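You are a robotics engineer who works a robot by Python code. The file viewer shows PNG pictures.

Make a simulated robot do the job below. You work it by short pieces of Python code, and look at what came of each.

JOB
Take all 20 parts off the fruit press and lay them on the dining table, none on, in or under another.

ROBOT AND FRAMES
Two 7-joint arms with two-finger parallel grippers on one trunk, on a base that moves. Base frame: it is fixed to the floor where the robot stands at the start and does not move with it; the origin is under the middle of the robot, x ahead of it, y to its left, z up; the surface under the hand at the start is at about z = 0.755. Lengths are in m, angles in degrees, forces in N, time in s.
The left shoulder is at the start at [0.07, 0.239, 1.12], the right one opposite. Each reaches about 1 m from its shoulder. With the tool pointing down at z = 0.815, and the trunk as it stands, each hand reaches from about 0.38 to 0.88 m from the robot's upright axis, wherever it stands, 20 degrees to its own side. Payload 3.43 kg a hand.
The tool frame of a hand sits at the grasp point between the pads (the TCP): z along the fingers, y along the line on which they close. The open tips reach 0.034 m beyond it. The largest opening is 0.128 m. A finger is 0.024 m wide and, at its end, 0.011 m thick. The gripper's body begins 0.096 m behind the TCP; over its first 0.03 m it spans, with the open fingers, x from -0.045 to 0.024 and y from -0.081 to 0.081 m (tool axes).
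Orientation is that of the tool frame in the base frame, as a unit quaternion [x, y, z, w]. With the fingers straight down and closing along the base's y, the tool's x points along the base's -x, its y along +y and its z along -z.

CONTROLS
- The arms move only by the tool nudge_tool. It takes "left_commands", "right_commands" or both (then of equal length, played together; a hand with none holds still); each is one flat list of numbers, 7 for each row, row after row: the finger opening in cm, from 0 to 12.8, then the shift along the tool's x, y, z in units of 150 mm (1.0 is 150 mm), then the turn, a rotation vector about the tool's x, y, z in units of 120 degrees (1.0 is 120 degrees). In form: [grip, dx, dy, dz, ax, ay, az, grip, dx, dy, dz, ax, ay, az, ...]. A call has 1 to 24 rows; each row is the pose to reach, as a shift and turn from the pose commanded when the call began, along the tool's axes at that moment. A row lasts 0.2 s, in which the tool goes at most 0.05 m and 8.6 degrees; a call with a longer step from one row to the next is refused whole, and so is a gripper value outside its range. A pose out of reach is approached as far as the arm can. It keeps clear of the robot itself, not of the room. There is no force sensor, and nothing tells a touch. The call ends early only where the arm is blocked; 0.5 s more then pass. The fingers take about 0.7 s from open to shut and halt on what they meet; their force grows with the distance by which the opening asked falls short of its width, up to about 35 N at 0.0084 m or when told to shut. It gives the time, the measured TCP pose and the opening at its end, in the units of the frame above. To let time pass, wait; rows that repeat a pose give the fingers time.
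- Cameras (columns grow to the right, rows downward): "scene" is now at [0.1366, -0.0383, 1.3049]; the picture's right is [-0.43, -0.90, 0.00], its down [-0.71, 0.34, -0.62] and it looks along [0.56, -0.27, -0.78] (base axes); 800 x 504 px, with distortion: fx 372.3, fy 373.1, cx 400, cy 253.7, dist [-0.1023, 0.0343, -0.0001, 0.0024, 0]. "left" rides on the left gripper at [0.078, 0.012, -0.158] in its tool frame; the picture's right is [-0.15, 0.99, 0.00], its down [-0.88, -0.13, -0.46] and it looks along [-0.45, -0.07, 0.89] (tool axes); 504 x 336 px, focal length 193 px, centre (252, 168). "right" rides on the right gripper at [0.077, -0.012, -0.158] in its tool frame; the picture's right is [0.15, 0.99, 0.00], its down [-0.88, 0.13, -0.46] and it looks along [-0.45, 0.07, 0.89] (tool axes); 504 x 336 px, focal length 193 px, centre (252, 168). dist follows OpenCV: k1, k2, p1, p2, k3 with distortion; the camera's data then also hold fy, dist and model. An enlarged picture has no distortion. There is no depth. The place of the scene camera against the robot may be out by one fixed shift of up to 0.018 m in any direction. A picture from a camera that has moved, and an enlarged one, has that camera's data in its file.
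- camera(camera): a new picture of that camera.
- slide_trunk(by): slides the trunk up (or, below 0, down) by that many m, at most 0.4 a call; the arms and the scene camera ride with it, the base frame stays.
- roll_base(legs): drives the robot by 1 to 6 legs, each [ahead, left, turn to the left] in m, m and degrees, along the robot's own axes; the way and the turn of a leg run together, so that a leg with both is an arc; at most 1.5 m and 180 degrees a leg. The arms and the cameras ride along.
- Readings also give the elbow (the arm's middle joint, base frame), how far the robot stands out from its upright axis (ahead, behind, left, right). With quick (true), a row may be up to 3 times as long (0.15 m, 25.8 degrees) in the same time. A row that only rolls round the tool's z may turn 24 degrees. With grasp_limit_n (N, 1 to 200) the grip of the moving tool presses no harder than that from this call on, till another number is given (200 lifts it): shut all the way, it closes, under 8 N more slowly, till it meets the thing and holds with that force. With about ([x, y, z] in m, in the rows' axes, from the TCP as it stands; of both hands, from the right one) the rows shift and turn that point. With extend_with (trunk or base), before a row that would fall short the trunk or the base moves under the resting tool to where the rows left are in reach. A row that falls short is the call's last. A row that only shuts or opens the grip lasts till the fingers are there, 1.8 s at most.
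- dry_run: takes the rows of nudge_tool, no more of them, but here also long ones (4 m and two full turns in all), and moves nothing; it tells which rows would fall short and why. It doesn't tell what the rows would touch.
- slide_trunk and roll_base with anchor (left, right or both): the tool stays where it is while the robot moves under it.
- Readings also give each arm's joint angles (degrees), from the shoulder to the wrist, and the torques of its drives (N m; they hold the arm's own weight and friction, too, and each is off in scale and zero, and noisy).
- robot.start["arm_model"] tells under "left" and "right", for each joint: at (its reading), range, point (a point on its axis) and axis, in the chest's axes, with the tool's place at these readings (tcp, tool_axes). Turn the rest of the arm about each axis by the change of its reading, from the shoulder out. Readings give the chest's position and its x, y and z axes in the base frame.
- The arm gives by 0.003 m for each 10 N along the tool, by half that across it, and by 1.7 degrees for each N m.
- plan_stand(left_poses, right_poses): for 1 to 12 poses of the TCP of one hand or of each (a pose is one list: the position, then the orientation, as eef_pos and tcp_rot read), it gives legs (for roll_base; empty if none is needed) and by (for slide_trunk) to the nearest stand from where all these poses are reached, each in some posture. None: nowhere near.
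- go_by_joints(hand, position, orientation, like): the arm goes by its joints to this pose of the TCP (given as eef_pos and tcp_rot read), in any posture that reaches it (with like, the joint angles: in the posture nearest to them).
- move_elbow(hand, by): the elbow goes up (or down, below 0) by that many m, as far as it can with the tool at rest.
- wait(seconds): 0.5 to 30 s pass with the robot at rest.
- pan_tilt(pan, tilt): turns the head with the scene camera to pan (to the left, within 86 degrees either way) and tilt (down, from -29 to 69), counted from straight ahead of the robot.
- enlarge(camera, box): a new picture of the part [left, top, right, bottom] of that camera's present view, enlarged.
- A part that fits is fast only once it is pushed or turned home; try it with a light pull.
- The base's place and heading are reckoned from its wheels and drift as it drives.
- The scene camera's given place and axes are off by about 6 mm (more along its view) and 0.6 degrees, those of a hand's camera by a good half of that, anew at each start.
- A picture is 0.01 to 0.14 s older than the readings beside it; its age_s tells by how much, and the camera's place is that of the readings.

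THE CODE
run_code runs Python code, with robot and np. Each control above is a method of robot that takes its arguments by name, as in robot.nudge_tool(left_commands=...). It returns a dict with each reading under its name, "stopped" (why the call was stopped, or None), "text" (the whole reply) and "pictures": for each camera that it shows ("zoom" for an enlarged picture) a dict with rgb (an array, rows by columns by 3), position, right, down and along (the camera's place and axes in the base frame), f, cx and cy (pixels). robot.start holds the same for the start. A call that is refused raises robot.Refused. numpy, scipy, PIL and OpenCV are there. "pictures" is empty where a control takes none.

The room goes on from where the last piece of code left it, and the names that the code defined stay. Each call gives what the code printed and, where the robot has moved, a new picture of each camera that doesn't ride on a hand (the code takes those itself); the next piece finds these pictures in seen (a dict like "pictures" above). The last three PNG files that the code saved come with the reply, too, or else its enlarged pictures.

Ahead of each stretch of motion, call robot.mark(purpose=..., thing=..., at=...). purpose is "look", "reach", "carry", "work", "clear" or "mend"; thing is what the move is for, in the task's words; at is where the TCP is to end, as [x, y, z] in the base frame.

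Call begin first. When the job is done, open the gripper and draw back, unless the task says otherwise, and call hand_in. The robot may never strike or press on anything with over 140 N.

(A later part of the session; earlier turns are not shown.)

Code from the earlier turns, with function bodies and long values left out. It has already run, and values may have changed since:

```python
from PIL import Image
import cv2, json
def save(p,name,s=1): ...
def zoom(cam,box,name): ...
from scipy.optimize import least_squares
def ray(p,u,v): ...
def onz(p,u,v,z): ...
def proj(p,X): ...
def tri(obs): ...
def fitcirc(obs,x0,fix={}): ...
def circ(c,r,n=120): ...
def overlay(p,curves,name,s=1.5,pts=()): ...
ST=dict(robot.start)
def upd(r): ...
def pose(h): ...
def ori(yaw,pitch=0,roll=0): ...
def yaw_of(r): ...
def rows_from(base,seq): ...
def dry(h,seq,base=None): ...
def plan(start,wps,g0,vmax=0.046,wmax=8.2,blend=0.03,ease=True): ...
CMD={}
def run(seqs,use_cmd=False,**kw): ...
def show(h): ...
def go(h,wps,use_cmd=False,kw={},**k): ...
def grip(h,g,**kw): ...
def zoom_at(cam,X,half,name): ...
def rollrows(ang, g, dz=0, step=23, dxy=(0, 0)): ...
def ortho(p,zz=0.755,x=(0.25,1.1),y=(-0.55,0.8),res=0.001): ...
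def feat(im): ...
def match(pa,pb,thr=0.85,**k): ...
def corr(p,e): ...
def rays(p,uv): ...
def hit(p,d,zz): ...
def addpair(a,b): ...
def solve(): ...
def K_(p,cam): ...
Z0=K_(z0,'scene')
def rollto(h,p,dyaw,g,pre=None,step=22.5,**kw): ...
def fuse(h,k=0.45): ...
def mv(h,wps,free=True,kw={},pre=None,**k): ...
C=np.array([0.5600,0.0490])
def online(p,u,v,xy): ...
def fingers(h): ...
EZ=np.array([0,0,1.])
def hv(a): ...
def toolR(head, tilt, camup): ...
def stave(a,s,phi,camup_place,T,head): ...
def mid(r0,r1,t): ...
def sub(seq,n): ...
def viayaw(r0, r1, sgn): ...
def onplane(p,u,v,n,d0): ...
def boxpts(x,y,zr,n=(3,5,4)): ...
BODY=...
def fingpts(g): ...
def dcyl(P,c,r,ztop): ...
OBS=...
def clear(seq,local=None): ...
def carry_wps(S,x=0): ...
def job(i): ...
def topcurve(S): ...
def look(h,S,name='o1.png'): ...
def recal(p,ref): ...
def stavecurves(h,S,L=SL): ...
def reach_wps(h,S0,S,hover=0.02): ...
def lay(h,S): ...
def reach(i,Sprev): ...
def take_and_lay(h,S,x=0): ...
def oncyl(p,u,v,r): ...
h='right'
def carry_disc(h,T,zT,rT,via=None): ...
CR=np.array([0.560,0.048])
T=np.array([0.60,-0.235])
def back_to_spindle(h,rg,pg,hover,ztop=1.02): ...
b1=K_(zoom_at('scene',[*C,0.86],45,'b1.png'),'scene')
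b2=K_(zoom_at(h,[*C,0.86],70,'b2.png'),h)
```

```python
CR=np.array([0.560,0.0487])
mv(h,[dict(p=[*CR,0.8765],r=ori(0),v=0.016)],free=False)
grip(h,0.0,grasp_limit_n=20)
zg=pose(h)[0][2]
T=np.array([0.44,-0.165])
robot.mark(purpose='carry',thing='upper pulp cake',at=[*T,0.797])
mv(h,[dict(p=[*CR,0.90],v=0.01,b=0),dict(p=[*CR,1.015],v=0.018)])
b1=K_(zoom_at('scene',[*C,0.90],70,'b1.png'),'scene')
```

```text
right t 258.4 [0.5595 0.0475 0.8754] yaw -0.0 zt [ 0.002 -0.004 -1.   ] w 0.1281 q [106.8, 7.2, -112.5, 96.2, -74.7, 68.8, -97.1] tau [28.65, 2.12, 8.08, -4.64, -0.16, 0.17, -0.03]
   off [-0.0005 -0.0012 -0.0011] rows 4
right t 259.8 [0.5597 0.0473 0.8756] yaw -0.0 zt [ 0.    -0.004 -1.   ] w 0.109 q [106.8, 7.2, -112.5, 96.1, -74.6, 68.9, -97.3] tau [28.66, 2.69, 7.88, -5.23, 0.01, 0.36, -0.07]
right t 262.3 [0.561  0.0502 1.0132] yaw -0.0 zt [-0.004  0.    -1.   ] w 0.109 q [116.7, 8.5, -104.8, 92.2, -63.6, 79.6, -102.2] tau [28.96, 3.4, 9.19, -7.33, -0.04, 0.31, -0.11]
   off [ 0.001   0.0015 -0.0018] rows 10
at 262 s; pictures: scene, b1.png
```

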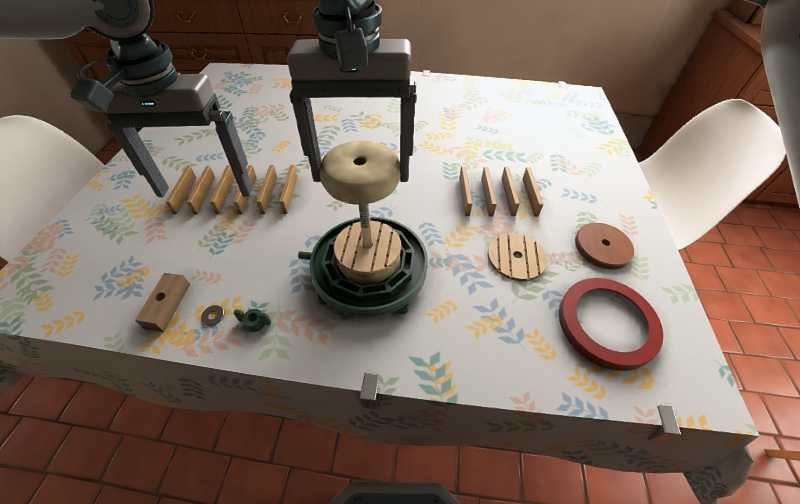

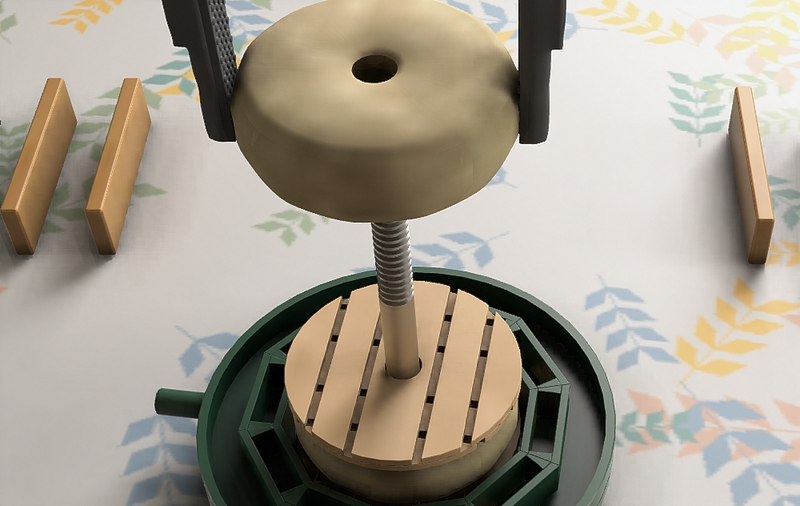

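```python
carry_disc(h,T,0.7968,ori(0),via=[0.47,-0.12,1.01])
robot.mark(purpose='clear',thing='upper pulp cake',at=[0.46,-0.22,0.96])
mv(h,[dict(p=[*T,0.88],v=0.035,b=0.03),dict(p=[0.46,-0.22,0.96])],pre=0.128)
OBS.append((T.copy(),0.056,0.79));OBS[0]=(C,0.057,0.835)
OBS[1]=(C,0.106,0.802)
def tiltgrasp(head,th,zc,off,Cc):
    r=toolR(head,th,False);f=np.radians(th);e=hv(head)
    corner=np.array([*Cc,zc])-off*e
    tip=corner+0.012*(np.cos(f)*e+np.sin(f)*EZ);return tip-0.034*r.as_matrix()[:,2],r
BODYD=np.vstack([boxpts((-0.045,0.024),(-0.081,0.081),(-0.126,-0.096),(15,33,4)),BODY[BODY[:,2]<-0.12]])
for th,zc in((20,0.8255),(25,0.8255),(28,0.8255),(30,0.805),(35,0.805)):
    p,r_=tiltgrasp(0,th,zc,0.007,C);print(th,zc,p,dcyl(p+r_.apply(BODYD),C,0.008,0.954))
h='left';pg,rg=tiltgrasp(0,25,0.8258,0.007,C)
T=np.array([0.61,0.47]);pp=pg+[*(T-C),0.755-0.825]
p0,r0=CMD[h]
print(dry(h,[(np.array([*pg[:2],1.02]),rg,.128),(pg,rg,.128),(pg+[0,0,0.16],rg,.128),(pp+[0,0,.2],rg,.128),(pp,rg,.128)],CMD[h])['text'])
s1=K_(zoom_at('scene',[*C,0.81],36,'s1.png'),'scene');overlay(s1,[circ([*C,0.835],0.056),circ([*C,0.825],0.056),circ([*C,0.79],0.056)],'o1.png',1.4)
```

```text
[[154 153 153 156 156 150 143 140 112 101]
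 [ 38  25  44  80 112 111 106  86  47  26]]
right t 264.8 [ 0.4404 -0.1664  0.8156] yaw -0.0 zt [-0.004  0.    -1.   ] w 0.109 q [105.3, 37.0, -120.6, 132.2, -95.2, 66.2, -87.0] tau [23.21, -0.53, 7.68, -1.98, -0.14, 0.17, -0.02]
   off [ 0.0004 -0.0014  0.0008] rows 10
right t 266.8 [ 0.4387 -0.1647  0.7962] yaw -0.0 zt [ 0.004 -0.002 -1.   ] w 0.109 q [102.9, 36.4, -121.4, 132.0, -98.7, 65.7, -85.3] tau [24.09, -0.26, 8.08, -1.78, -0.11, 0.2, -0.08]
   off [-0.0013  0.0003 -0.0006] rows 4
right t 269.1 [ 0.4607 -0.2208  0.96  ] yaw -0.0 zt [ 0.004  0.    -1.   ] w 0.1278 q [121.2, 47.1, -114.1, 129.3, -74.2, 76.9, -104.0] tau [20.69, -4.87, 7.23, -5.33, -0.08, 0.31, -0.1]
   off [ 0.0007 -0.0008  0.    ] rows 7
20 0.8255 [0.5526 0.049  0.8616] 0.00894293918407045
25 0.8255 [0.5495 0.049  0.8614] 0.013183957266603555
28 0.8255 [0.5476 0.049  0.8612] 0.016256550021278394
30 0.805 [0.5464 0.049  0.8404] 0.014636551984286934
35 0.805 [0.5433 0.049  0.8397] 0.026873270201163597
every row is in reach
at 269 s; pictures: scene, s1.png, o1.png
```

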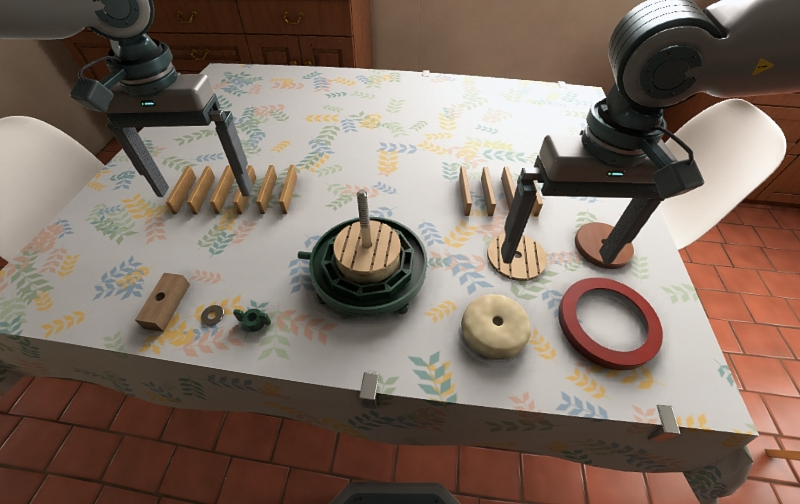

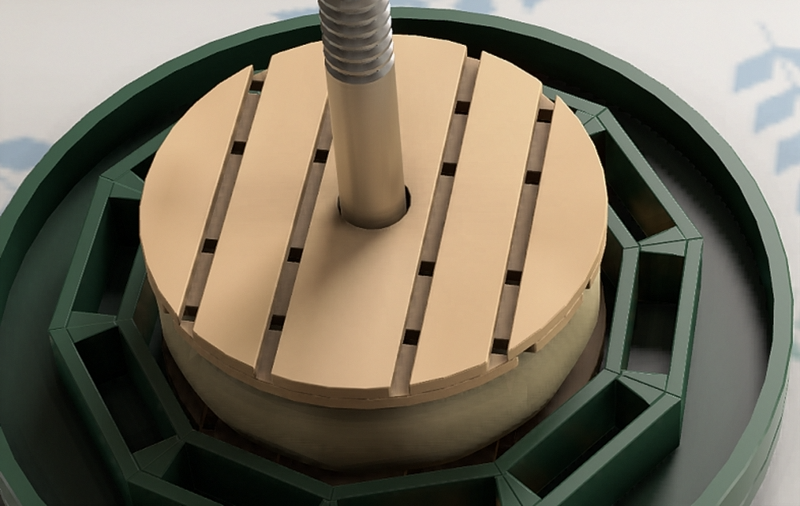

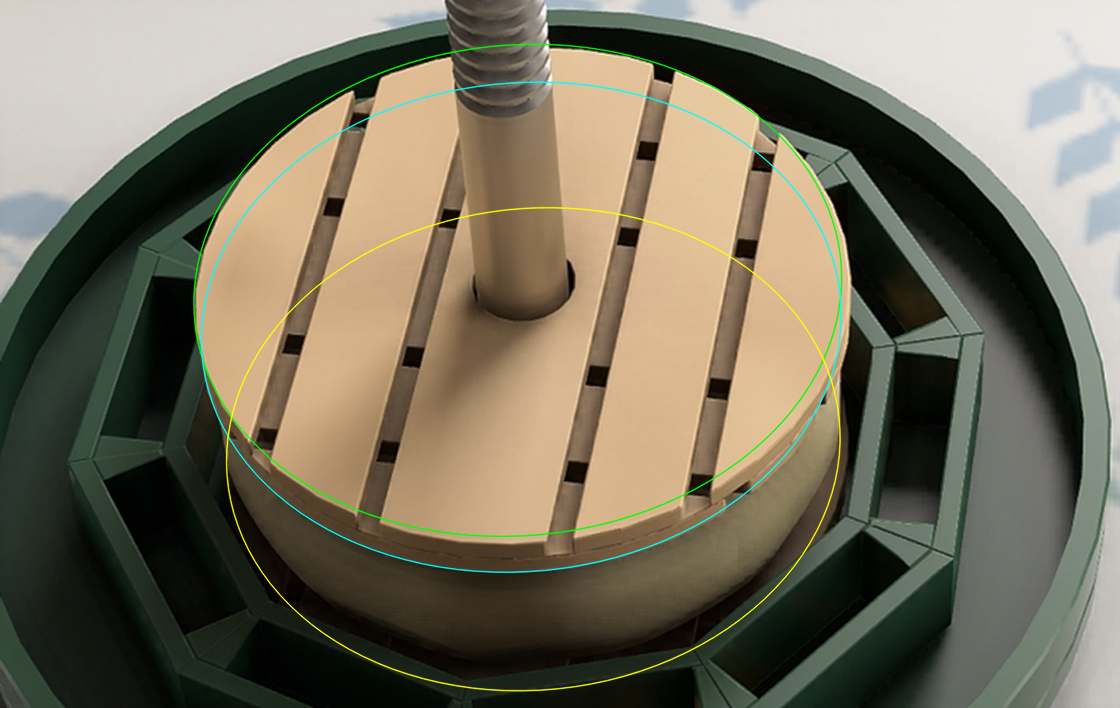

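```python
h='left';CL=np.array([0.560,0.0487]);pg,rg=tiltgrasp(0,25,0.8258,0.007,CL)
robot.mark(purpose='reach',thing='middle rack',at=pg.tolist())
p0,r0=CMD[h]
wps=[dict(p=[0.56,0.22,1.02],r=mid(r0,rg,0.5),b=0.05),dict(p=[*pg[:2],1.02],r=rg,b=0.02),dict(p=pg+[0,0,0.025],v=0.035)]
c=clear(plan(CMD[h],wps,0.128));print(c)
mv(h,wps)
b1=K_(zoom_at('scene',[*C,0.88],70,'b1.png'),'scene');overlay(b1,[circ([*C,0.834],0.056)]+fingers(h),'o1.png',1.2)
b2=K_(zoom_at(h,[*C,0.84],75,'b2.png'),h);overlay(b2,[circ([*C,0.834],0.056)]+fingers(h),'o2.png',1.8)
b3=zoom_at('right',[*C,0.90],80,'b3.png')
```

```text
[[184 175 167 159 156 156 139 109  80  50  36]
 [140 110  76  41  29  41  56  55  55  33  17]]
left t 271.7 [0.5477 0.0466 0.8889] yaw 0.1 zt [ 0.416  0.    -0.909] w 0.1281 q [114.8, 17.2, -120.4, 124.4, 71.7, -65.4, 111.4] tau [21.61, -1.08, 5.42, -1.88, -0.2, -0.15, 0.15]
   off [-0.0018 -0.0021  0.0022] rows 11
at 272 s; pictures: scene, b2.png, o2.png, b3.png
```

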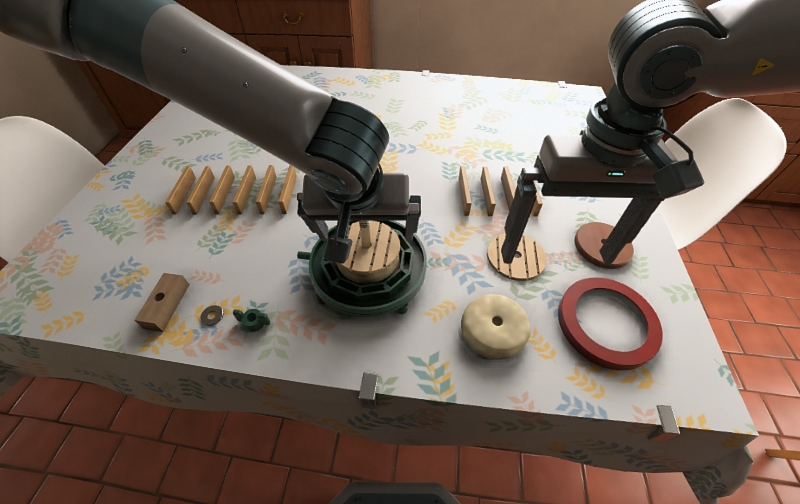

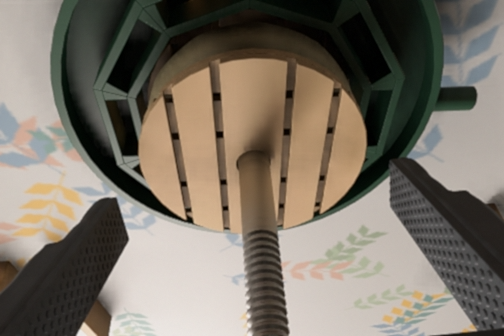

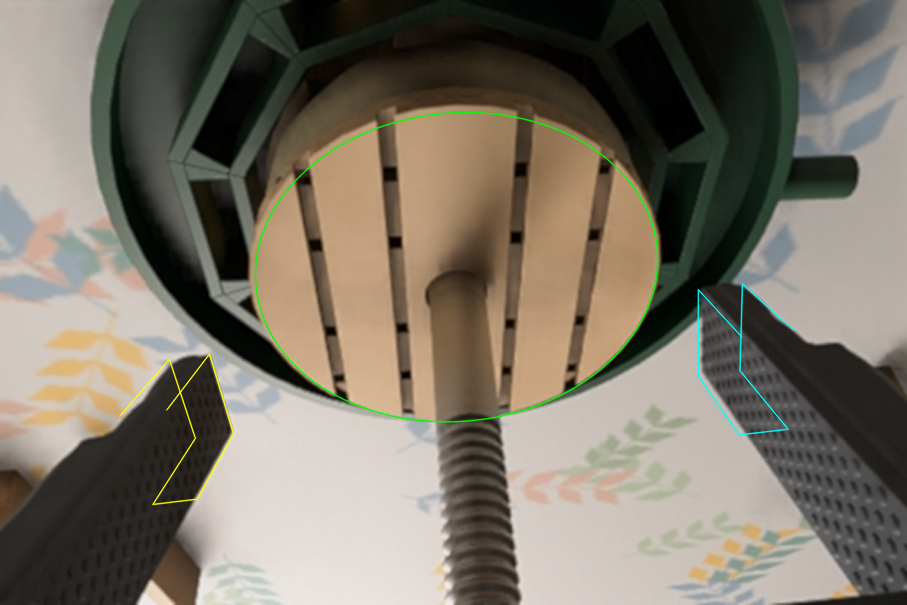

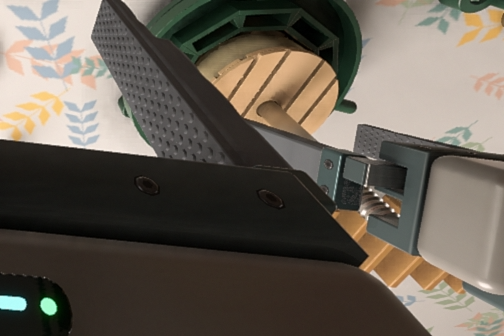

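```python
pg=pg+[0,-0.0003,0]
mv(h,[dict(p=pg,r=rg,v=0.014)],free=False)
grip(h,0.0,grasp_limit_n=30)
m=pose(h)[0]
b3=zoom_at(h,[*C,0.84],70,'b3.png')
T=np.array([0.62,0.505]);pp=pg+[*(T-CL),0.755-0.8258]
robot.mark(purpose='carry',thing='middle rack',at=pp.tolist())
mv(h,[dict(p=pg+[0,0,0.02],v=0.01,b=0),dict(p=pg+[0,0,0.15],v=0.018)])
b2=zoom_at(h,[*C,0.95],85,'b2.png')
b1=zoom_at('right',[*C,0.90],80,'b1.png')
```

```text
left t 272.8 [0.5504 0.049  0.862 ] yaw 0.3 zt [ 0.425  0.005 -0.905] w 0.1281 q [112.1, 16.7, -122.3, 124.2, 67.2, -65.1, 113.6] tau [22.09, -1.37, 5.56, -2.06, -0.22, -0.08, 0.04]
   off [0.0009 0.0006 0.0003] rows 3
left t 273.8 [0.5509 0.0495 0.8613] yaw 0.0 zt [ 0.422  0.002 -0.907] w 0.1119 q [112.0, 16.7, -122.3, 124.1, 67.4, -65.1, 113.5] tau [22.92, -0.94, 5.7, -2.21, 0.07, -0.14, 0.05]
left t 276.5 [0.5506 0.0501 1.0127] yaw 0.2 zt [ 0.422  0.004 -0.907] w 0.1119 q [126.7, 20.6, -113.6, 121.6, 89.3, -68.0, 99.0] tau [21.07, -1.05, 5.99, -4.24, -0.14, -0.1, 0.04]
   off [0.0011 0.0017 0.001 ] rows 11
at 277 s; pictures: scene, b3.png, b2.png, b1.png
```

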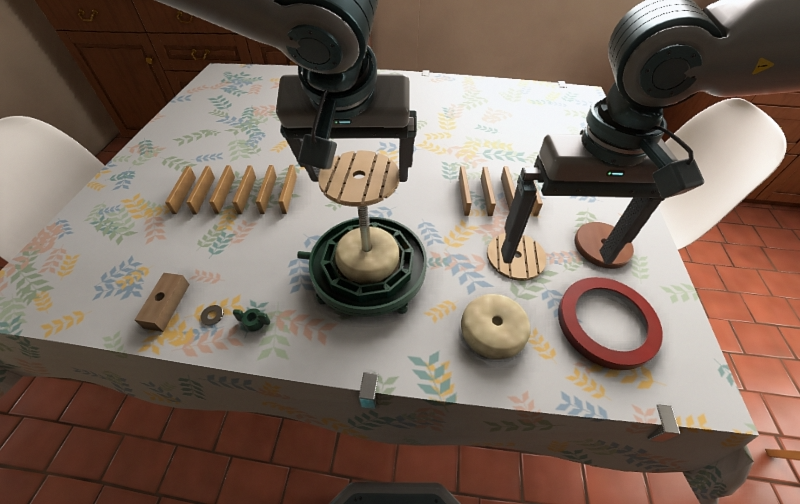

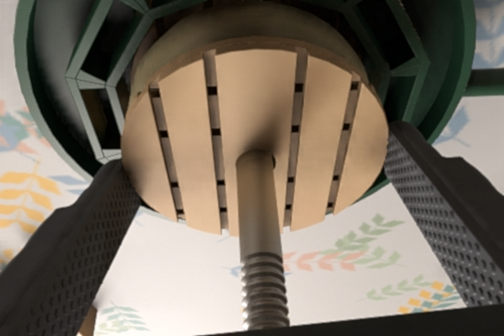

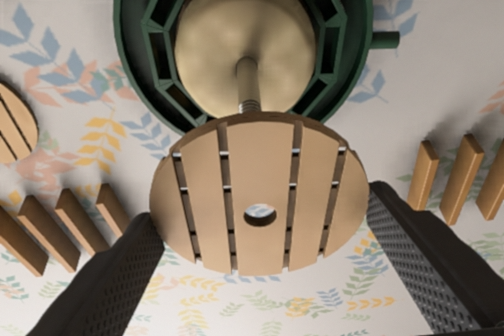

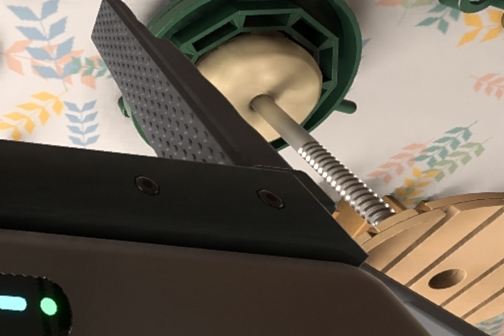

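```python
pp=pp+[0,0,0.0008]
carry_disc(h,pp[:2],pp[2],rg)
robot.mark(purpose='clear',thing='middle rack',at=(pp+[0,0,0.07]).tolist())
grip(h,0.128)
b3=zoom_at(h,[*T,0.76],70,'b3.png')
OBS.append((T.copy(),0.056,0.765));OBS[0]=(C,0.056,0.826)
pg,rg=tiltgrasp(0,35,0.8052,0.007,CL)
robot.mark(purpose='reach',thing='lower pulp cake',at=pg.tolist())
back_to_spindle(h,rg,pg,0.03)
b2=K_(zoom_at(h,[*C,0.82],75,'b2.png'),h);overlay(b2,[circ([*C,0.815],0.055)]+fingers(h),'o2.png',1.8)
b1=zoom_at('right',[*C,0.88],80,'b1.png')
```

```text
[[147 145 145 155 175 201 227 252 250 227 203 166 122 100]
 [ 33  21  40  81 120 161 186 172 158 136 118  84  41  19]]
left t 280.7 [0.6112 0.505  0.8071] yaw 0.1 zt [ 0.424 -0.002 -0.906] w 0.1119 q [105.2, 73.2, -123.6, 105.7, 72.2, -49.8, 40.1] tau [15.91, -6.34, 7.88, -0.56, 0.05, 0.31, 0.06]
   off [ 0.0017  0.0003 -0.0026] rows 14
left t 281.8 [0.6106 0.5038 0.7903] yaw 0.1 zt [ 0.425 -0.002 -0.905] w 0.1119 q [103.1, 72.7, -123.8, 105.3, 70.6, -47.9, 41.3] tau [15.31, -6.31, 7.35, -0.91, -0.11, 0.49, 0.12]
   off [ 0.0011 -0.0009 -0.0014] rows 3
left t 282.3 [0.6106 0.5043 0.79  ] yaw 0.1 zt [ 0.424 -0.002 -0.906] w 0.128 q [103.1, 72.7, -123.7, 105.1, 70.7, -47.9, 41.1] tau [16.01, -5.43, 7.76, -0.37, 0.07, 0.3, 0.14]
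[[ 98 132 167 199 229 260 258 230 199 173 155 147 150 152 128 101  73  45  32]
 [ 10  41  77 111 144 177 197 191 149 108  69  35  30  52  55  55  55  27  12]]
left t 287.5 [0.5423 0.0486 0.8685] yaw 0.0 zt [ 0.572  0.002 -0.82 ] w 0.128 q [105.0, 18.6, -115.7, 130.9, 54.1, -80.4, 119.9] tau [22.06, -0.75, 5.81, -0.64, -0.27, -0.28, 0.04]
   off [-0.001  -0.0001 -0.0014] rows 19
at 288 s; pictures: scene, b2.png, o2.png, b1.png
```

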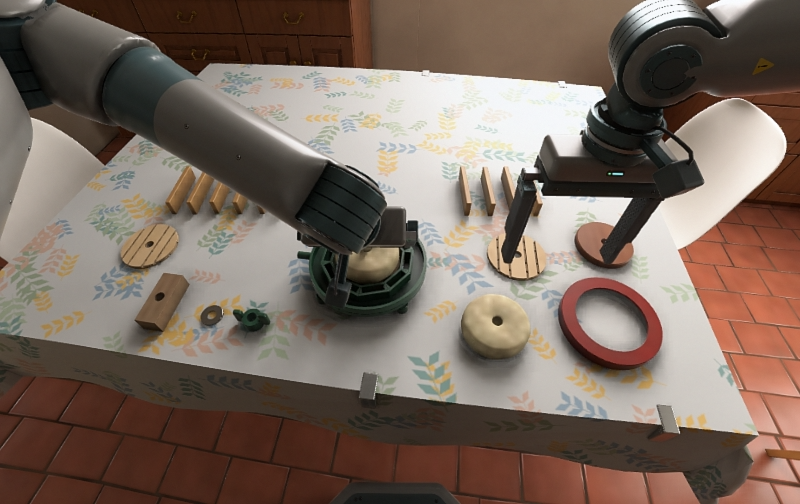

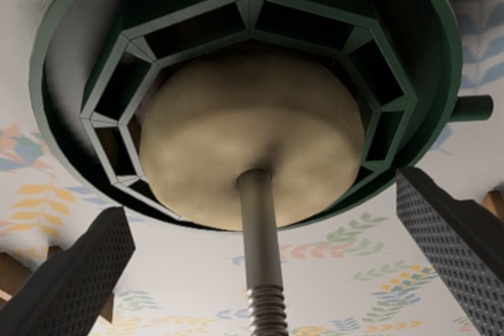

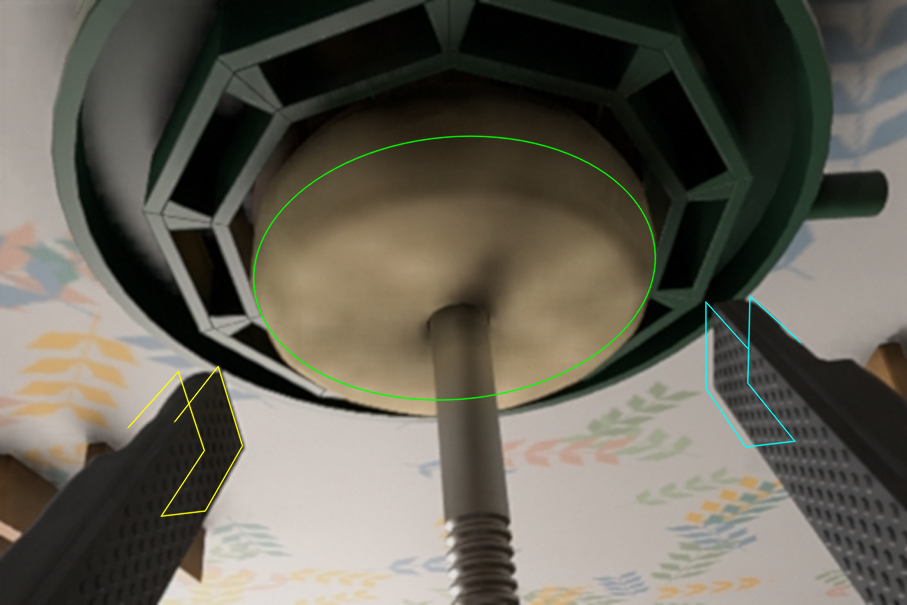

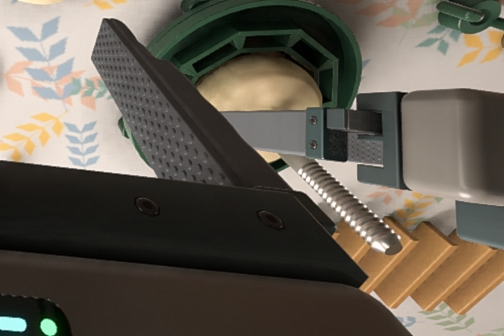

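```python
pg=pg+[0,-0.0003,0]
mv(h,[dict(p=pg,r=rg,v=0.014)],free=False)
grip(h,0.0,grasp_limit_n=22)
m=pose(h)[0]
T=np.array([0.605,0.325]);pp=pg+[*(T-CL),0.755-0.790]
robot.mark(purpose='carry',thing='lower pulp cake',at=pp.tolist())
mv(h,[dict(p=pg+[0,0,0.02],v=0.01,b=0),dict(p=pg+[0,0,0.186],v=0.02)])
s1=K_(zoom_at('scene',[*C,0.79],42,'s1.png'),'scene')
b2=K_(zoom_at(h,[*C,0.90],85,'b2.png'),h)
b1=K_(zoom_at('right',[*C,0.79],36,'b1.png'),'right')
```

```text
left t 288.7 [0.5437 0.0488 0.8411] yaw 0.1 zt [ 0.574  0.003 -0.819] w 0.128 q [101.6, 18.0, -117.3, 129.9, 50.3, -80.7, 120.8] tau [21.81, -1.67, 5.7, -0.53, -0.35, -0.32, 0.11]
   off [0.0004 0.0004 0.0012] rows 4
left t 290.0 [0.5435 0.0491 0.8411] yaw 0.0 zt [ 0.569  0.002 -0.822] w 0.1088 q [101.6, 18.1, -117.2, 129.8, 50.4, -80.6, 120.7] tau [22.63, -0.75, 6.01, -0.56, -0.22, -0.43, 0.05]
left t 293.0 [0.5425 0.0483 1.0273] yaw 0.1 zt [ 0.569  0.004 -0.823] w 0.1086 q [120.9, 22.3, -104.0, 128.4, 77.3, -80.4, 107.5] tau [21.81, -1.31, 7.11, -3.98, -0.8, -0.32, 0.14]
   off [-0.0008 -0.0001  0.0014] rows 12
at 293 s; pictures: scene, s1.png, b2.png, b1.png
```

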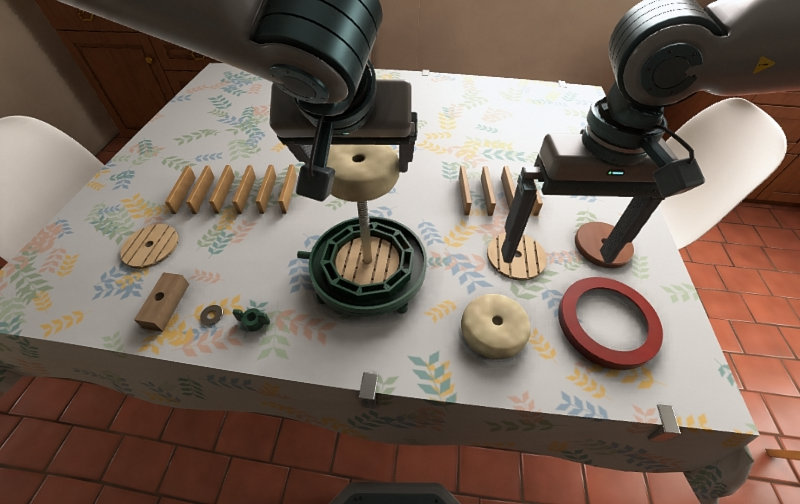

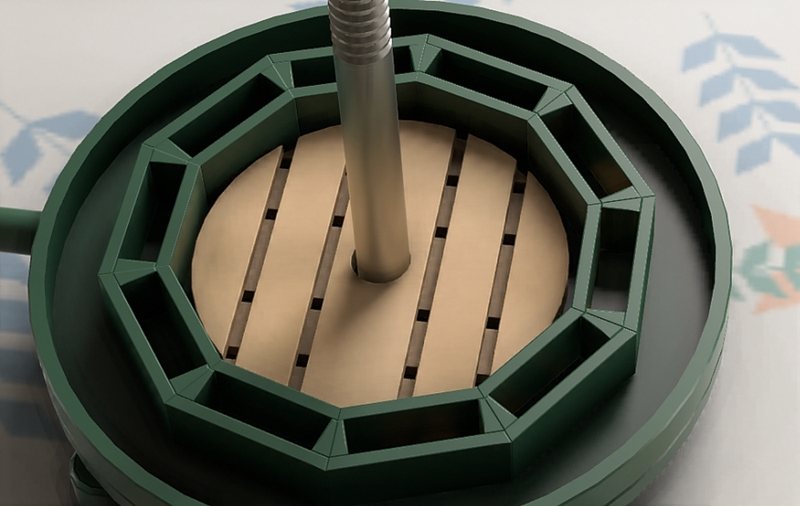

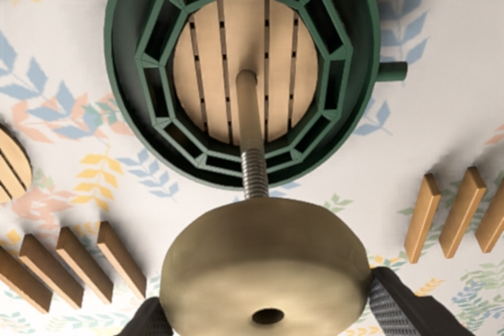

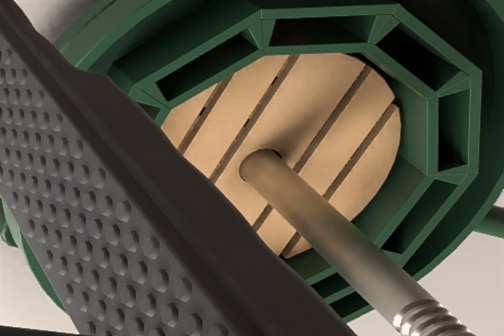

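```python
print('hole',online(s1,380,262,C),tri([(s1,380,262),(b1,263,168)]))
print('slot sq',[onz(s1,*q,0.791) for q in[(423,315),(317,304),(441,232),(339,221),(493,323),(247,296)]])
def deca(ap,zz,a0=-7.2): return np.array([np.array([*C,zz])+ap/np.cos(np.radians(18))*hv(a0+36*k) for k in range(11)])
cur=[circ([*C,0.791],0.0562),deca(0.060,0.802),deca(0.0785,0.802),deca(0.060,0.783),circ([*C,0.797],0.106),deca(0.0785,0.783)]
overlay(s1,cur,'o1.png',1.5);overlay(b1,cur,'o2.png',2)
b4=K_(zoom_at('left',[*C,0.79],36,'b4.png'),'left');overlay(b4,cur,'o3.png',2)
```

```text
hole [0.5599 0.0497 0.7881] (array([0.5576, 0.0497, 0.7944]), array([0.0022, 0.0022]))
slot sq [array([0.538 , 0.0355, 0.791 ]), array([0.5417, 0.067 , 0.791 ]), array([0.5694, 0.0316, 0.791 ]), array([0.5733, 0.0628, 0.791 ]), array([0.5353, 0.0148, 0.791 ]), array([0.5444, 0.088 , 0.791 ])]
at 293 s; pictures: o2.png, b4.png, o3.png
```

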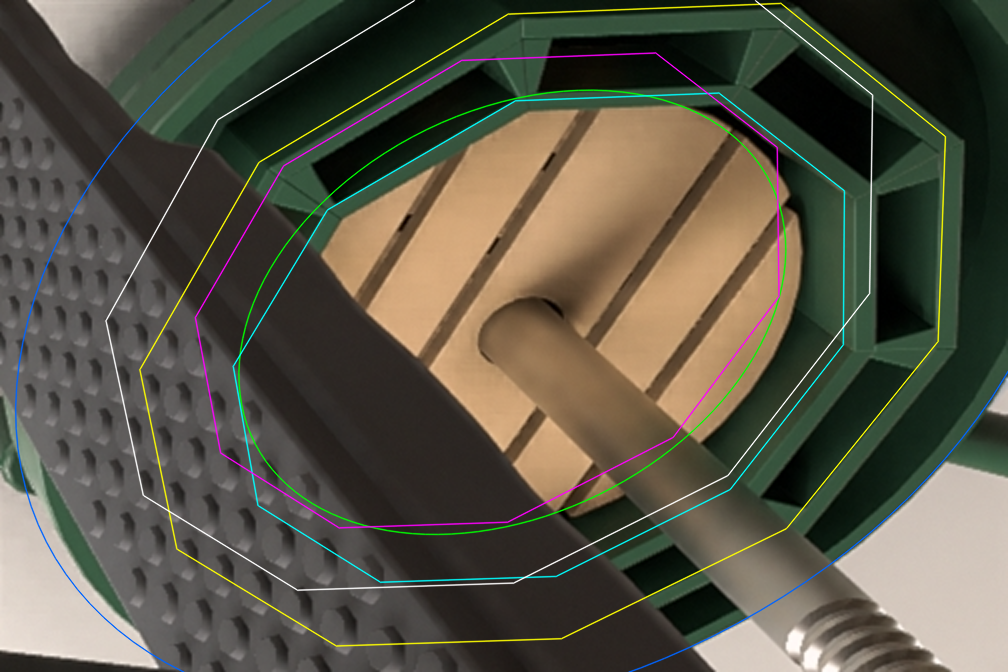

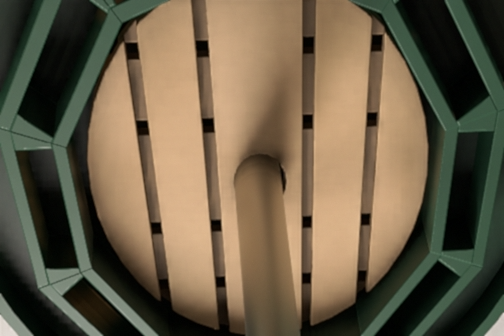

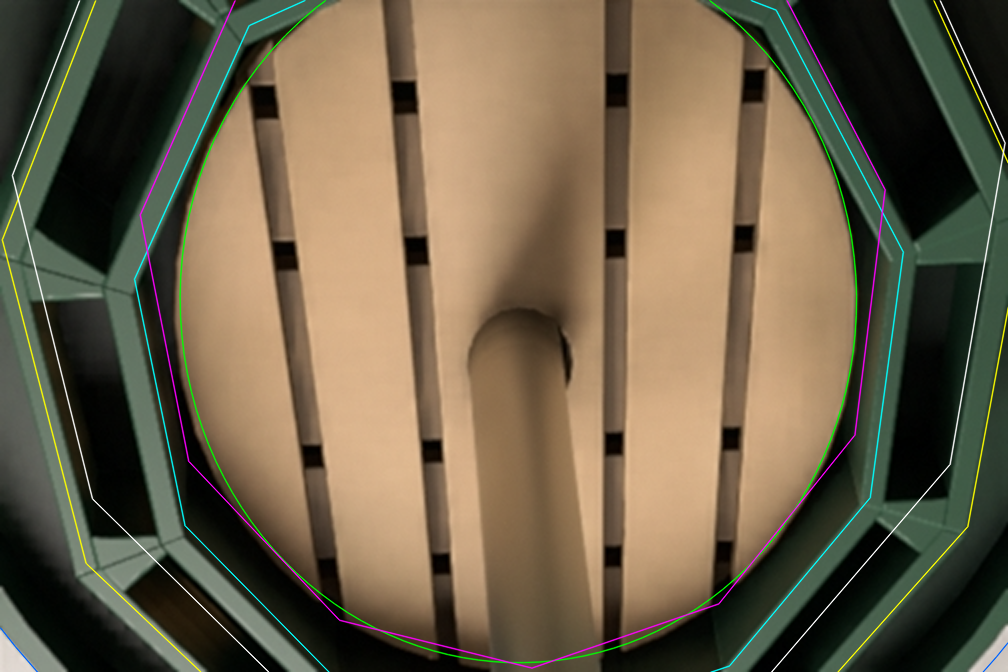

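```python
pp=pp+[0,0,0.0008]
carry_disc(h,pp[:2],pp[2],rg,via=[0.58,0.29,1.02])
robot.mark(purpose='clear',thing='lower pulp cake',at=[0.56,0.28,0.93])
mv(h,[dict(p=pp+[-0.01,0,0.07],v=0.035,b=0.03),dict(p=[0.56,0.28,0.93],r=toolR(0,15,False))],pre=0.128)
OBS.append((T.copy(),0.056,0.791));OBS[0]=(C,0.08,0.802)
s1=K_(zoom_at('scene',[*C,0.775],56,'s1.png'),'scene')
b2=K_(zoom_at('left',[*C,0.78],55,'b2.png'),'left')
b1=K_(zoom_at('right',[*C,0.78],45,'b1.png'),'right')
```

```text
[[158 153 150 156 172 185 186 183 153 111  91]
 [ 45  35  46  80 117 149 155 123  94  55  34]]
left t 296.4 [0.5901 0.323  0.8258] yaw -0.3 zt [ 0.574 -0.003 -0.819] w 0.109 q [100.7, 61.2, -120.9, 128.3, 43.0, -60.7, 83.3] tau [18.81, -4.34, 8.0, 0.56, -0.55, 0.11, 0.1]
   off [ 0.0018 -0.0017  0.0021] rows 11
left t 297.6 [0.5896 0.3245 0.8054] yaw -0.2 zt [ 0.574 -0.001 -0.819] w 0.109 q [98.0, 61.0, -120.9, 127.5, 40.0, -59.9, 84.4] tau [17.75, -4.02, 7.54, 0.98, -0.53, 0.32, 0.16]
   off [ 0.0013 -0.0002 -0.0003] rows 4
left t 300.4 [0.56   0.2815 0.9285] yaw -0.0 zt [ 0.26  -0.002 -0.966] w 0.128 q [115.1, 53.9, -115.4, 123.3, 85.3, -72.1, 69.0] tau [17.97, -6.04, 6.62, -1.66, -0.06, 0.22, 0.14]
   off [ 0.      0.0015 -0.0015] rows 7
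at 300 s; pictures: scene, s1.png, b2.png, b1.png
```

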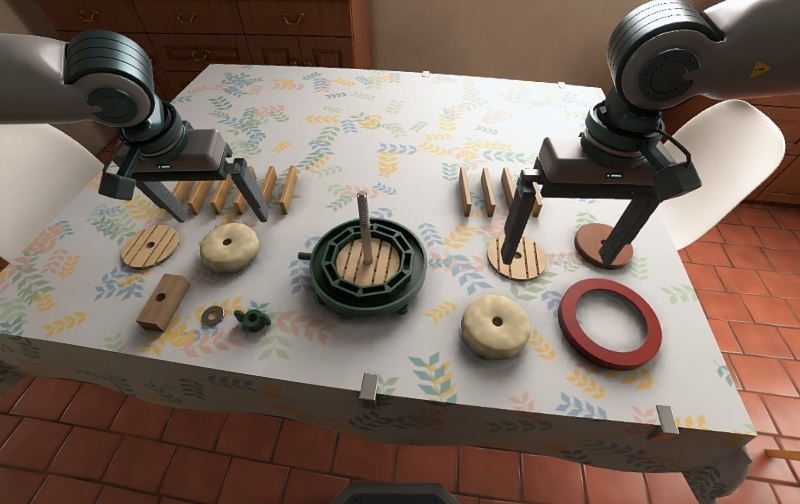

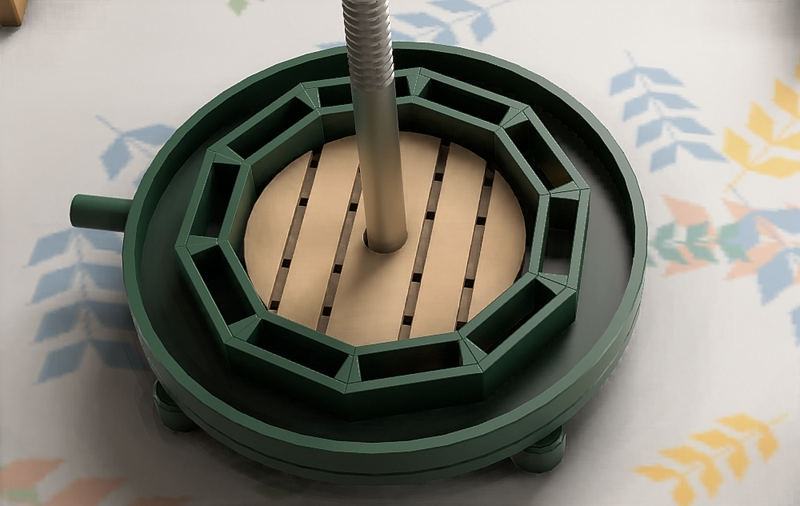

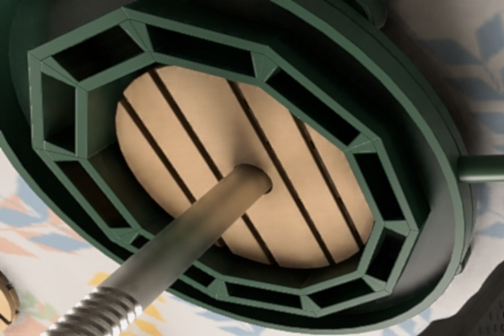

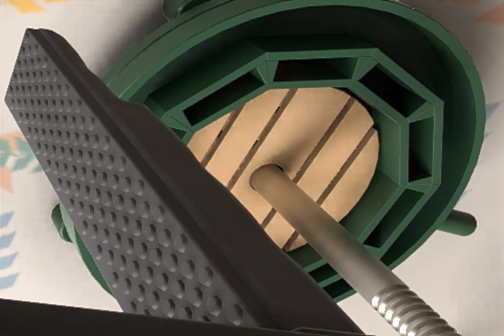

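```python
def refine(p,ref):
    m=match(ref,p,thr=0.8,x=(0.36,0.85),y=(-0.22,0.3),res=0.0005);da=rays(ref,[x[0] for x in m]);db=rays(p,[x[1] for x in m])
    X=hit(ref,da,0.755)
    def res(e): return np.concatenate([((hit(corr(p,e),db,0.755)-X)[:,:2]/0.0003).ravel(),e/np.array([.001]*3+[.003]*3)])
    s=least_squares(res,np.zeros(6),loss='soft_l1',x_scale=0.001);print(len(m),np.sqrt(np.mean(s.fun**2)),s.x[:3],np.degrees(s.x[3:]));return corr(p,s.x)
s1r=refine(s1,Z0)
ims=[]
for zz,xr,yr in((0.782,(0.55,0.61),(0.14,0.2)),(0.76,(0.44,0.5),(-0.03,0.03)),(0.802,(0.465,0.525),(0.02,0.08))):
    a=ortho(Z0,zz,xr,yr,0.00015)[0][:400,:400];b=ortho(s1r,zz,xr,yr,0.00015)[0][:400,:400]
    g=lambda im:np.clip((cv2.cvtColor(im,cv2.COLOR_RGB2GRAY)/255.)**0.5*300,0,255).astype(np.uint8)
    ims.append(np.hstack([a,b,np.dstack([g(a),g(b),g(b)])]))
Image.fromarray(np.vstack(ims)).save('cmp.png')
s4=K_(zoom_at('scene',[*C,0.785],28,'s4.png'),'scene')
im=(255*(s4['rgb']/255.)**0.55).astype(np.uint8);Image.fromarray(im).resize((1200,759),Image.LANCZOS).save('s4g.png')
```

```text
40 2.309583002217606 [-0.0001 -0.0006 -0.0007] [ 0.0227 -0.0645 -0.0299]
at 300 s; pictures: cmp.png, s4.png, s4g.png
```

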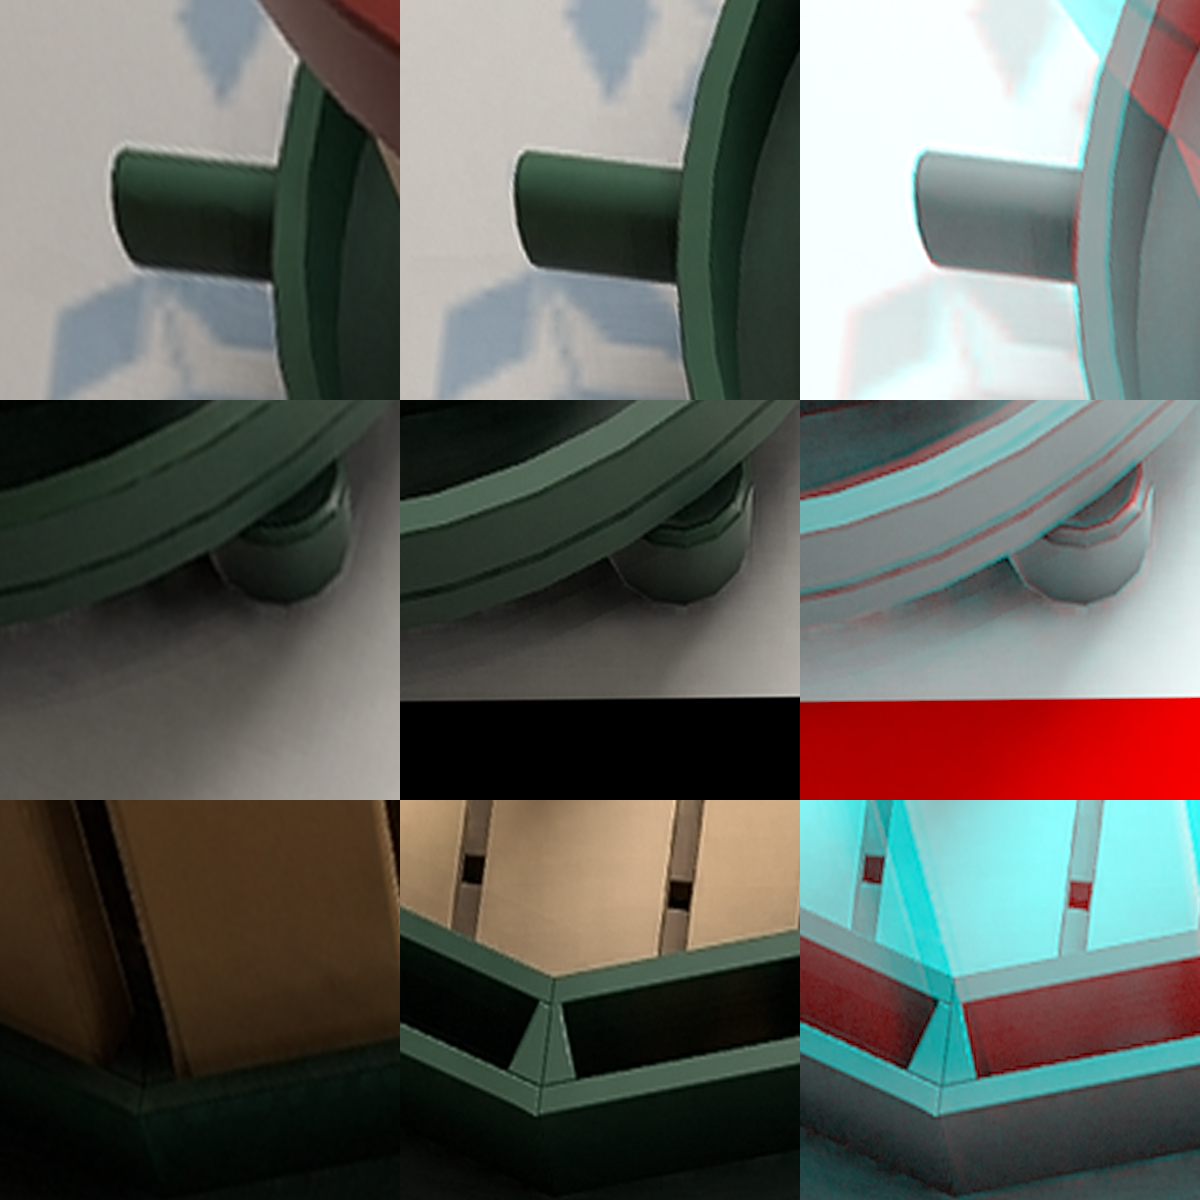

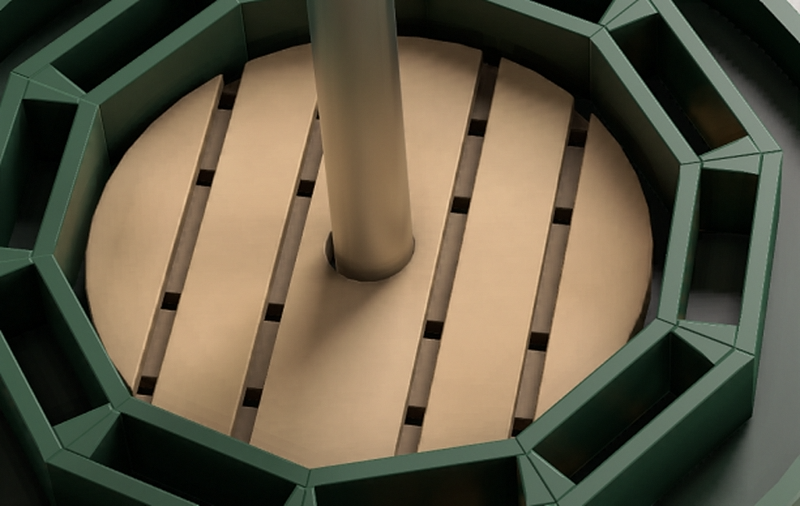

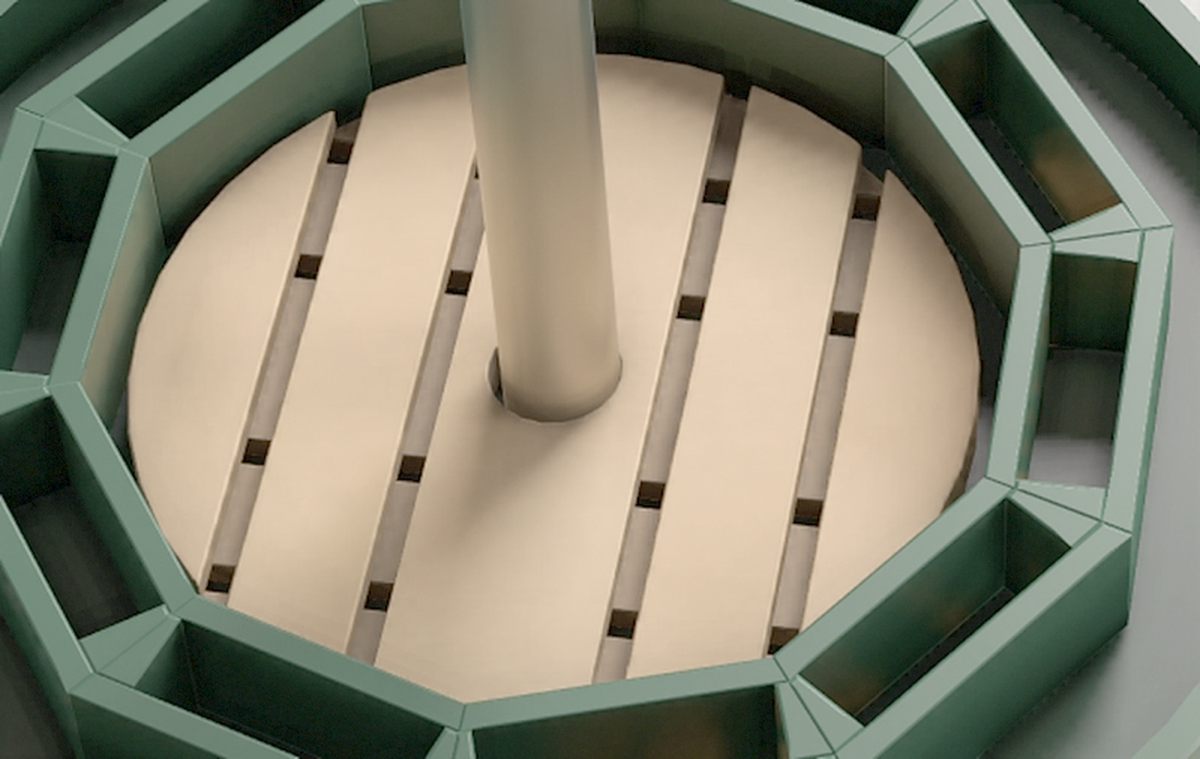

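```python
h='left';pg=np.array([0.560,0.0487,0.948])
robot.mark(purpose='reach',thing='fruit press spindle',at=pg.tolist())
p0,r0=CMD[h]
wps=[dict(p=[0.56,0.21,1.015],r=mid(r0,ori(0),0.6),g=0.08,b=0.05),dict(p=[*pg[:2],1.015],r=ori(0),g=0.04,b=0.02),dict(p=pg,v=0.025)]
print(clear(plan(CMD[h],wps,0.128)))
mv(h,wps)
grip(h,0.0,grasp_limit_n=200)
tau0=np.array(ST['left_joint torques']);t0=zoom_at('scene',[*C,0.775],56,'t0.png')
robot.mark(purpose='work',thing='fruit press spindle',at=(pg+[0,0,0.006]).tolist())
mv(h,[dict(p=CMD[h][0]+[0,0,0.006],v=0.003)],free=False)
print('dtau',np.array(ST['left_joint torques'])-tau0)
t1=zoom('scene',None or [int(x) for x in (lambda u,v:(u-56*800/504,v-56,u+56*800/504,v+56))(*proj(robot.camera(camera='scene')['pictures']['scene'],[*C,0.775])[0])],'t1.png')
```

```text
[[152 154 159 157 156 156 146 123 100  89]
 [115 113  98  69  38  26  19  11  11  11]]
left t 303.3 [0.5608 0.0463 0.9476] yaw 0.3 zt [-0.002 -0.    -1.   ] w 0.0434 q [112.7, 20.5, -109.5, 103.9, 108.4, -74.7, 77.6] tau [23.69, -1.78, 7.31, -3.26, 0.35, -0.02, 0.08]
   off [ 0.0008 -0.0024 -0.0004] rows 10
left t 304.2 [0.5617 0.0485 0.947 ] yaw 0.6 zt [-0.     0.002 -1.   ] w 0.0157 q [112.8, 20.6, -109.5, 104.1, 108.3, -74.8, 77.9] tau [24.02, -2.33, 8.07, -3.08, 0.43, 1.09, 0.0]
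left t 305.1 [0.5617 0.0485 0.947 ] yaw 0.6 zt [ 0.002  0.    -1.   ] w 0.0157 q [112.8, 20.7, -109.5, 104.3, 108.3, -74.7, 78.0] tau [29.66, -0.8, 11.19, -4.19, 0.19, 0.38, 0.0]
   off [ 0.0011  0.0015 -0.0067] rows 4
dtau [ 5.64  1.53  3.12 -1.11 -0.24 -0.71  0.  ]
at 305 s; pictures: scene, t0.png, t1.png
```

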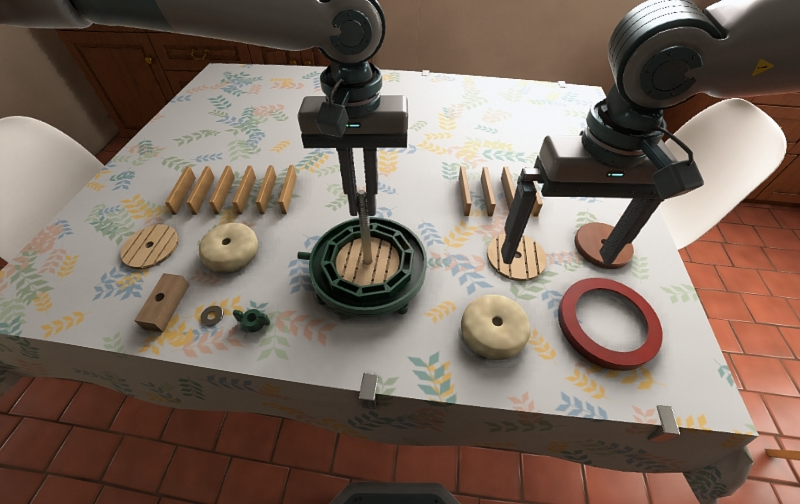

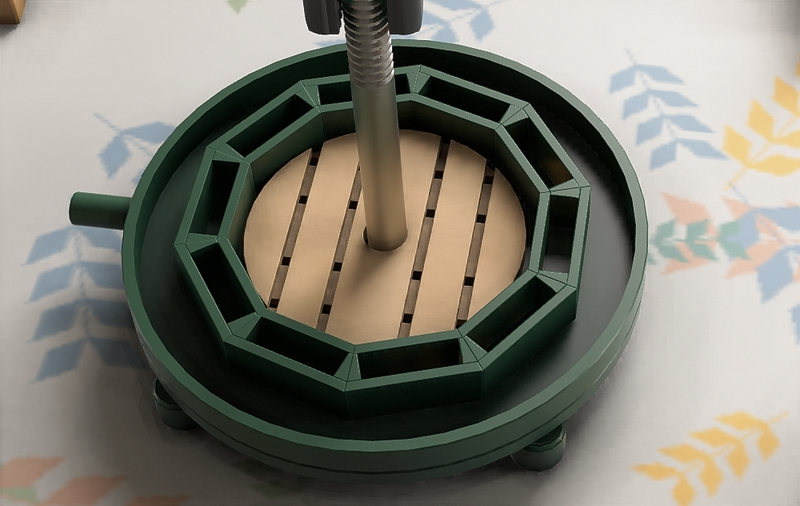

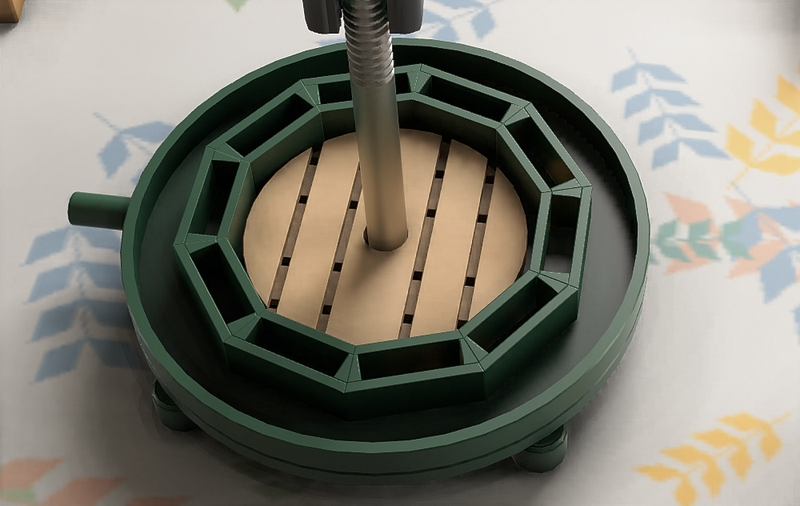

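```python
robot.mark(purpose='work',thing='fruit press spindle',at=(pg+[0,0,0.012]).tolist())
mv(h,[dict(p=CMD[h][0]+[0,0,0.006],v=0.003)],free=False)
print('dtau',np.array(ST['left_joint torques'])-tau0, ST['chest position'])
t2=zoom_at('scene',[*C,0.775],56,'t2.png')
def shift(a,b,box):
    x0,y0,x1,y1=box;g=lambda p:cv2.cvtColor(p['rgb'],cv2.COLOR_RGB2GRAY).astype(np.float32)[y0:y1,x0:x1]
    return np.round(cv2.phaseCorrelate(g(a),g(b),cv2.createHanningWindow((x1-x0,y1-y0),cv2.CV_32F))[0],2)
for t in(t1,t2): print('press',shift(t0,t,(180,150,590,420)),'cloth R',shift(t0,t,(655,50,800,300)),'cloth L',shift(t0,t,(10,240,118,400)))
```

```text
left t 306.0 [0.5617 0.0485 0.947 ] yaw 0.6 zt [ 0.002  0.    -1.   ] w 0.0157 q [112.9, 20.8, -109.3, 104.6, 108.2, -74.7, 78.3] tau [37.37, 0.81, 16.56, -6.13, 0.65, 0.02, -0.07]
   off [ 0.0011  0.0015 -0.0127] rows 4
dtau [13.35  3.14  8.49 -3.05  0.22 -1.07 -0.07] [0.0079, -0.0001, 1.1143]
press [0.27 0.63] cloth R [ 2.22 -0.51] cloth L [-0.95  0.43]
press [0.51 1.75] cloth R [3.19 0.06] cloth L [-1.72  1.2 ]
at 306 s; pictures: scene, t2.png
```

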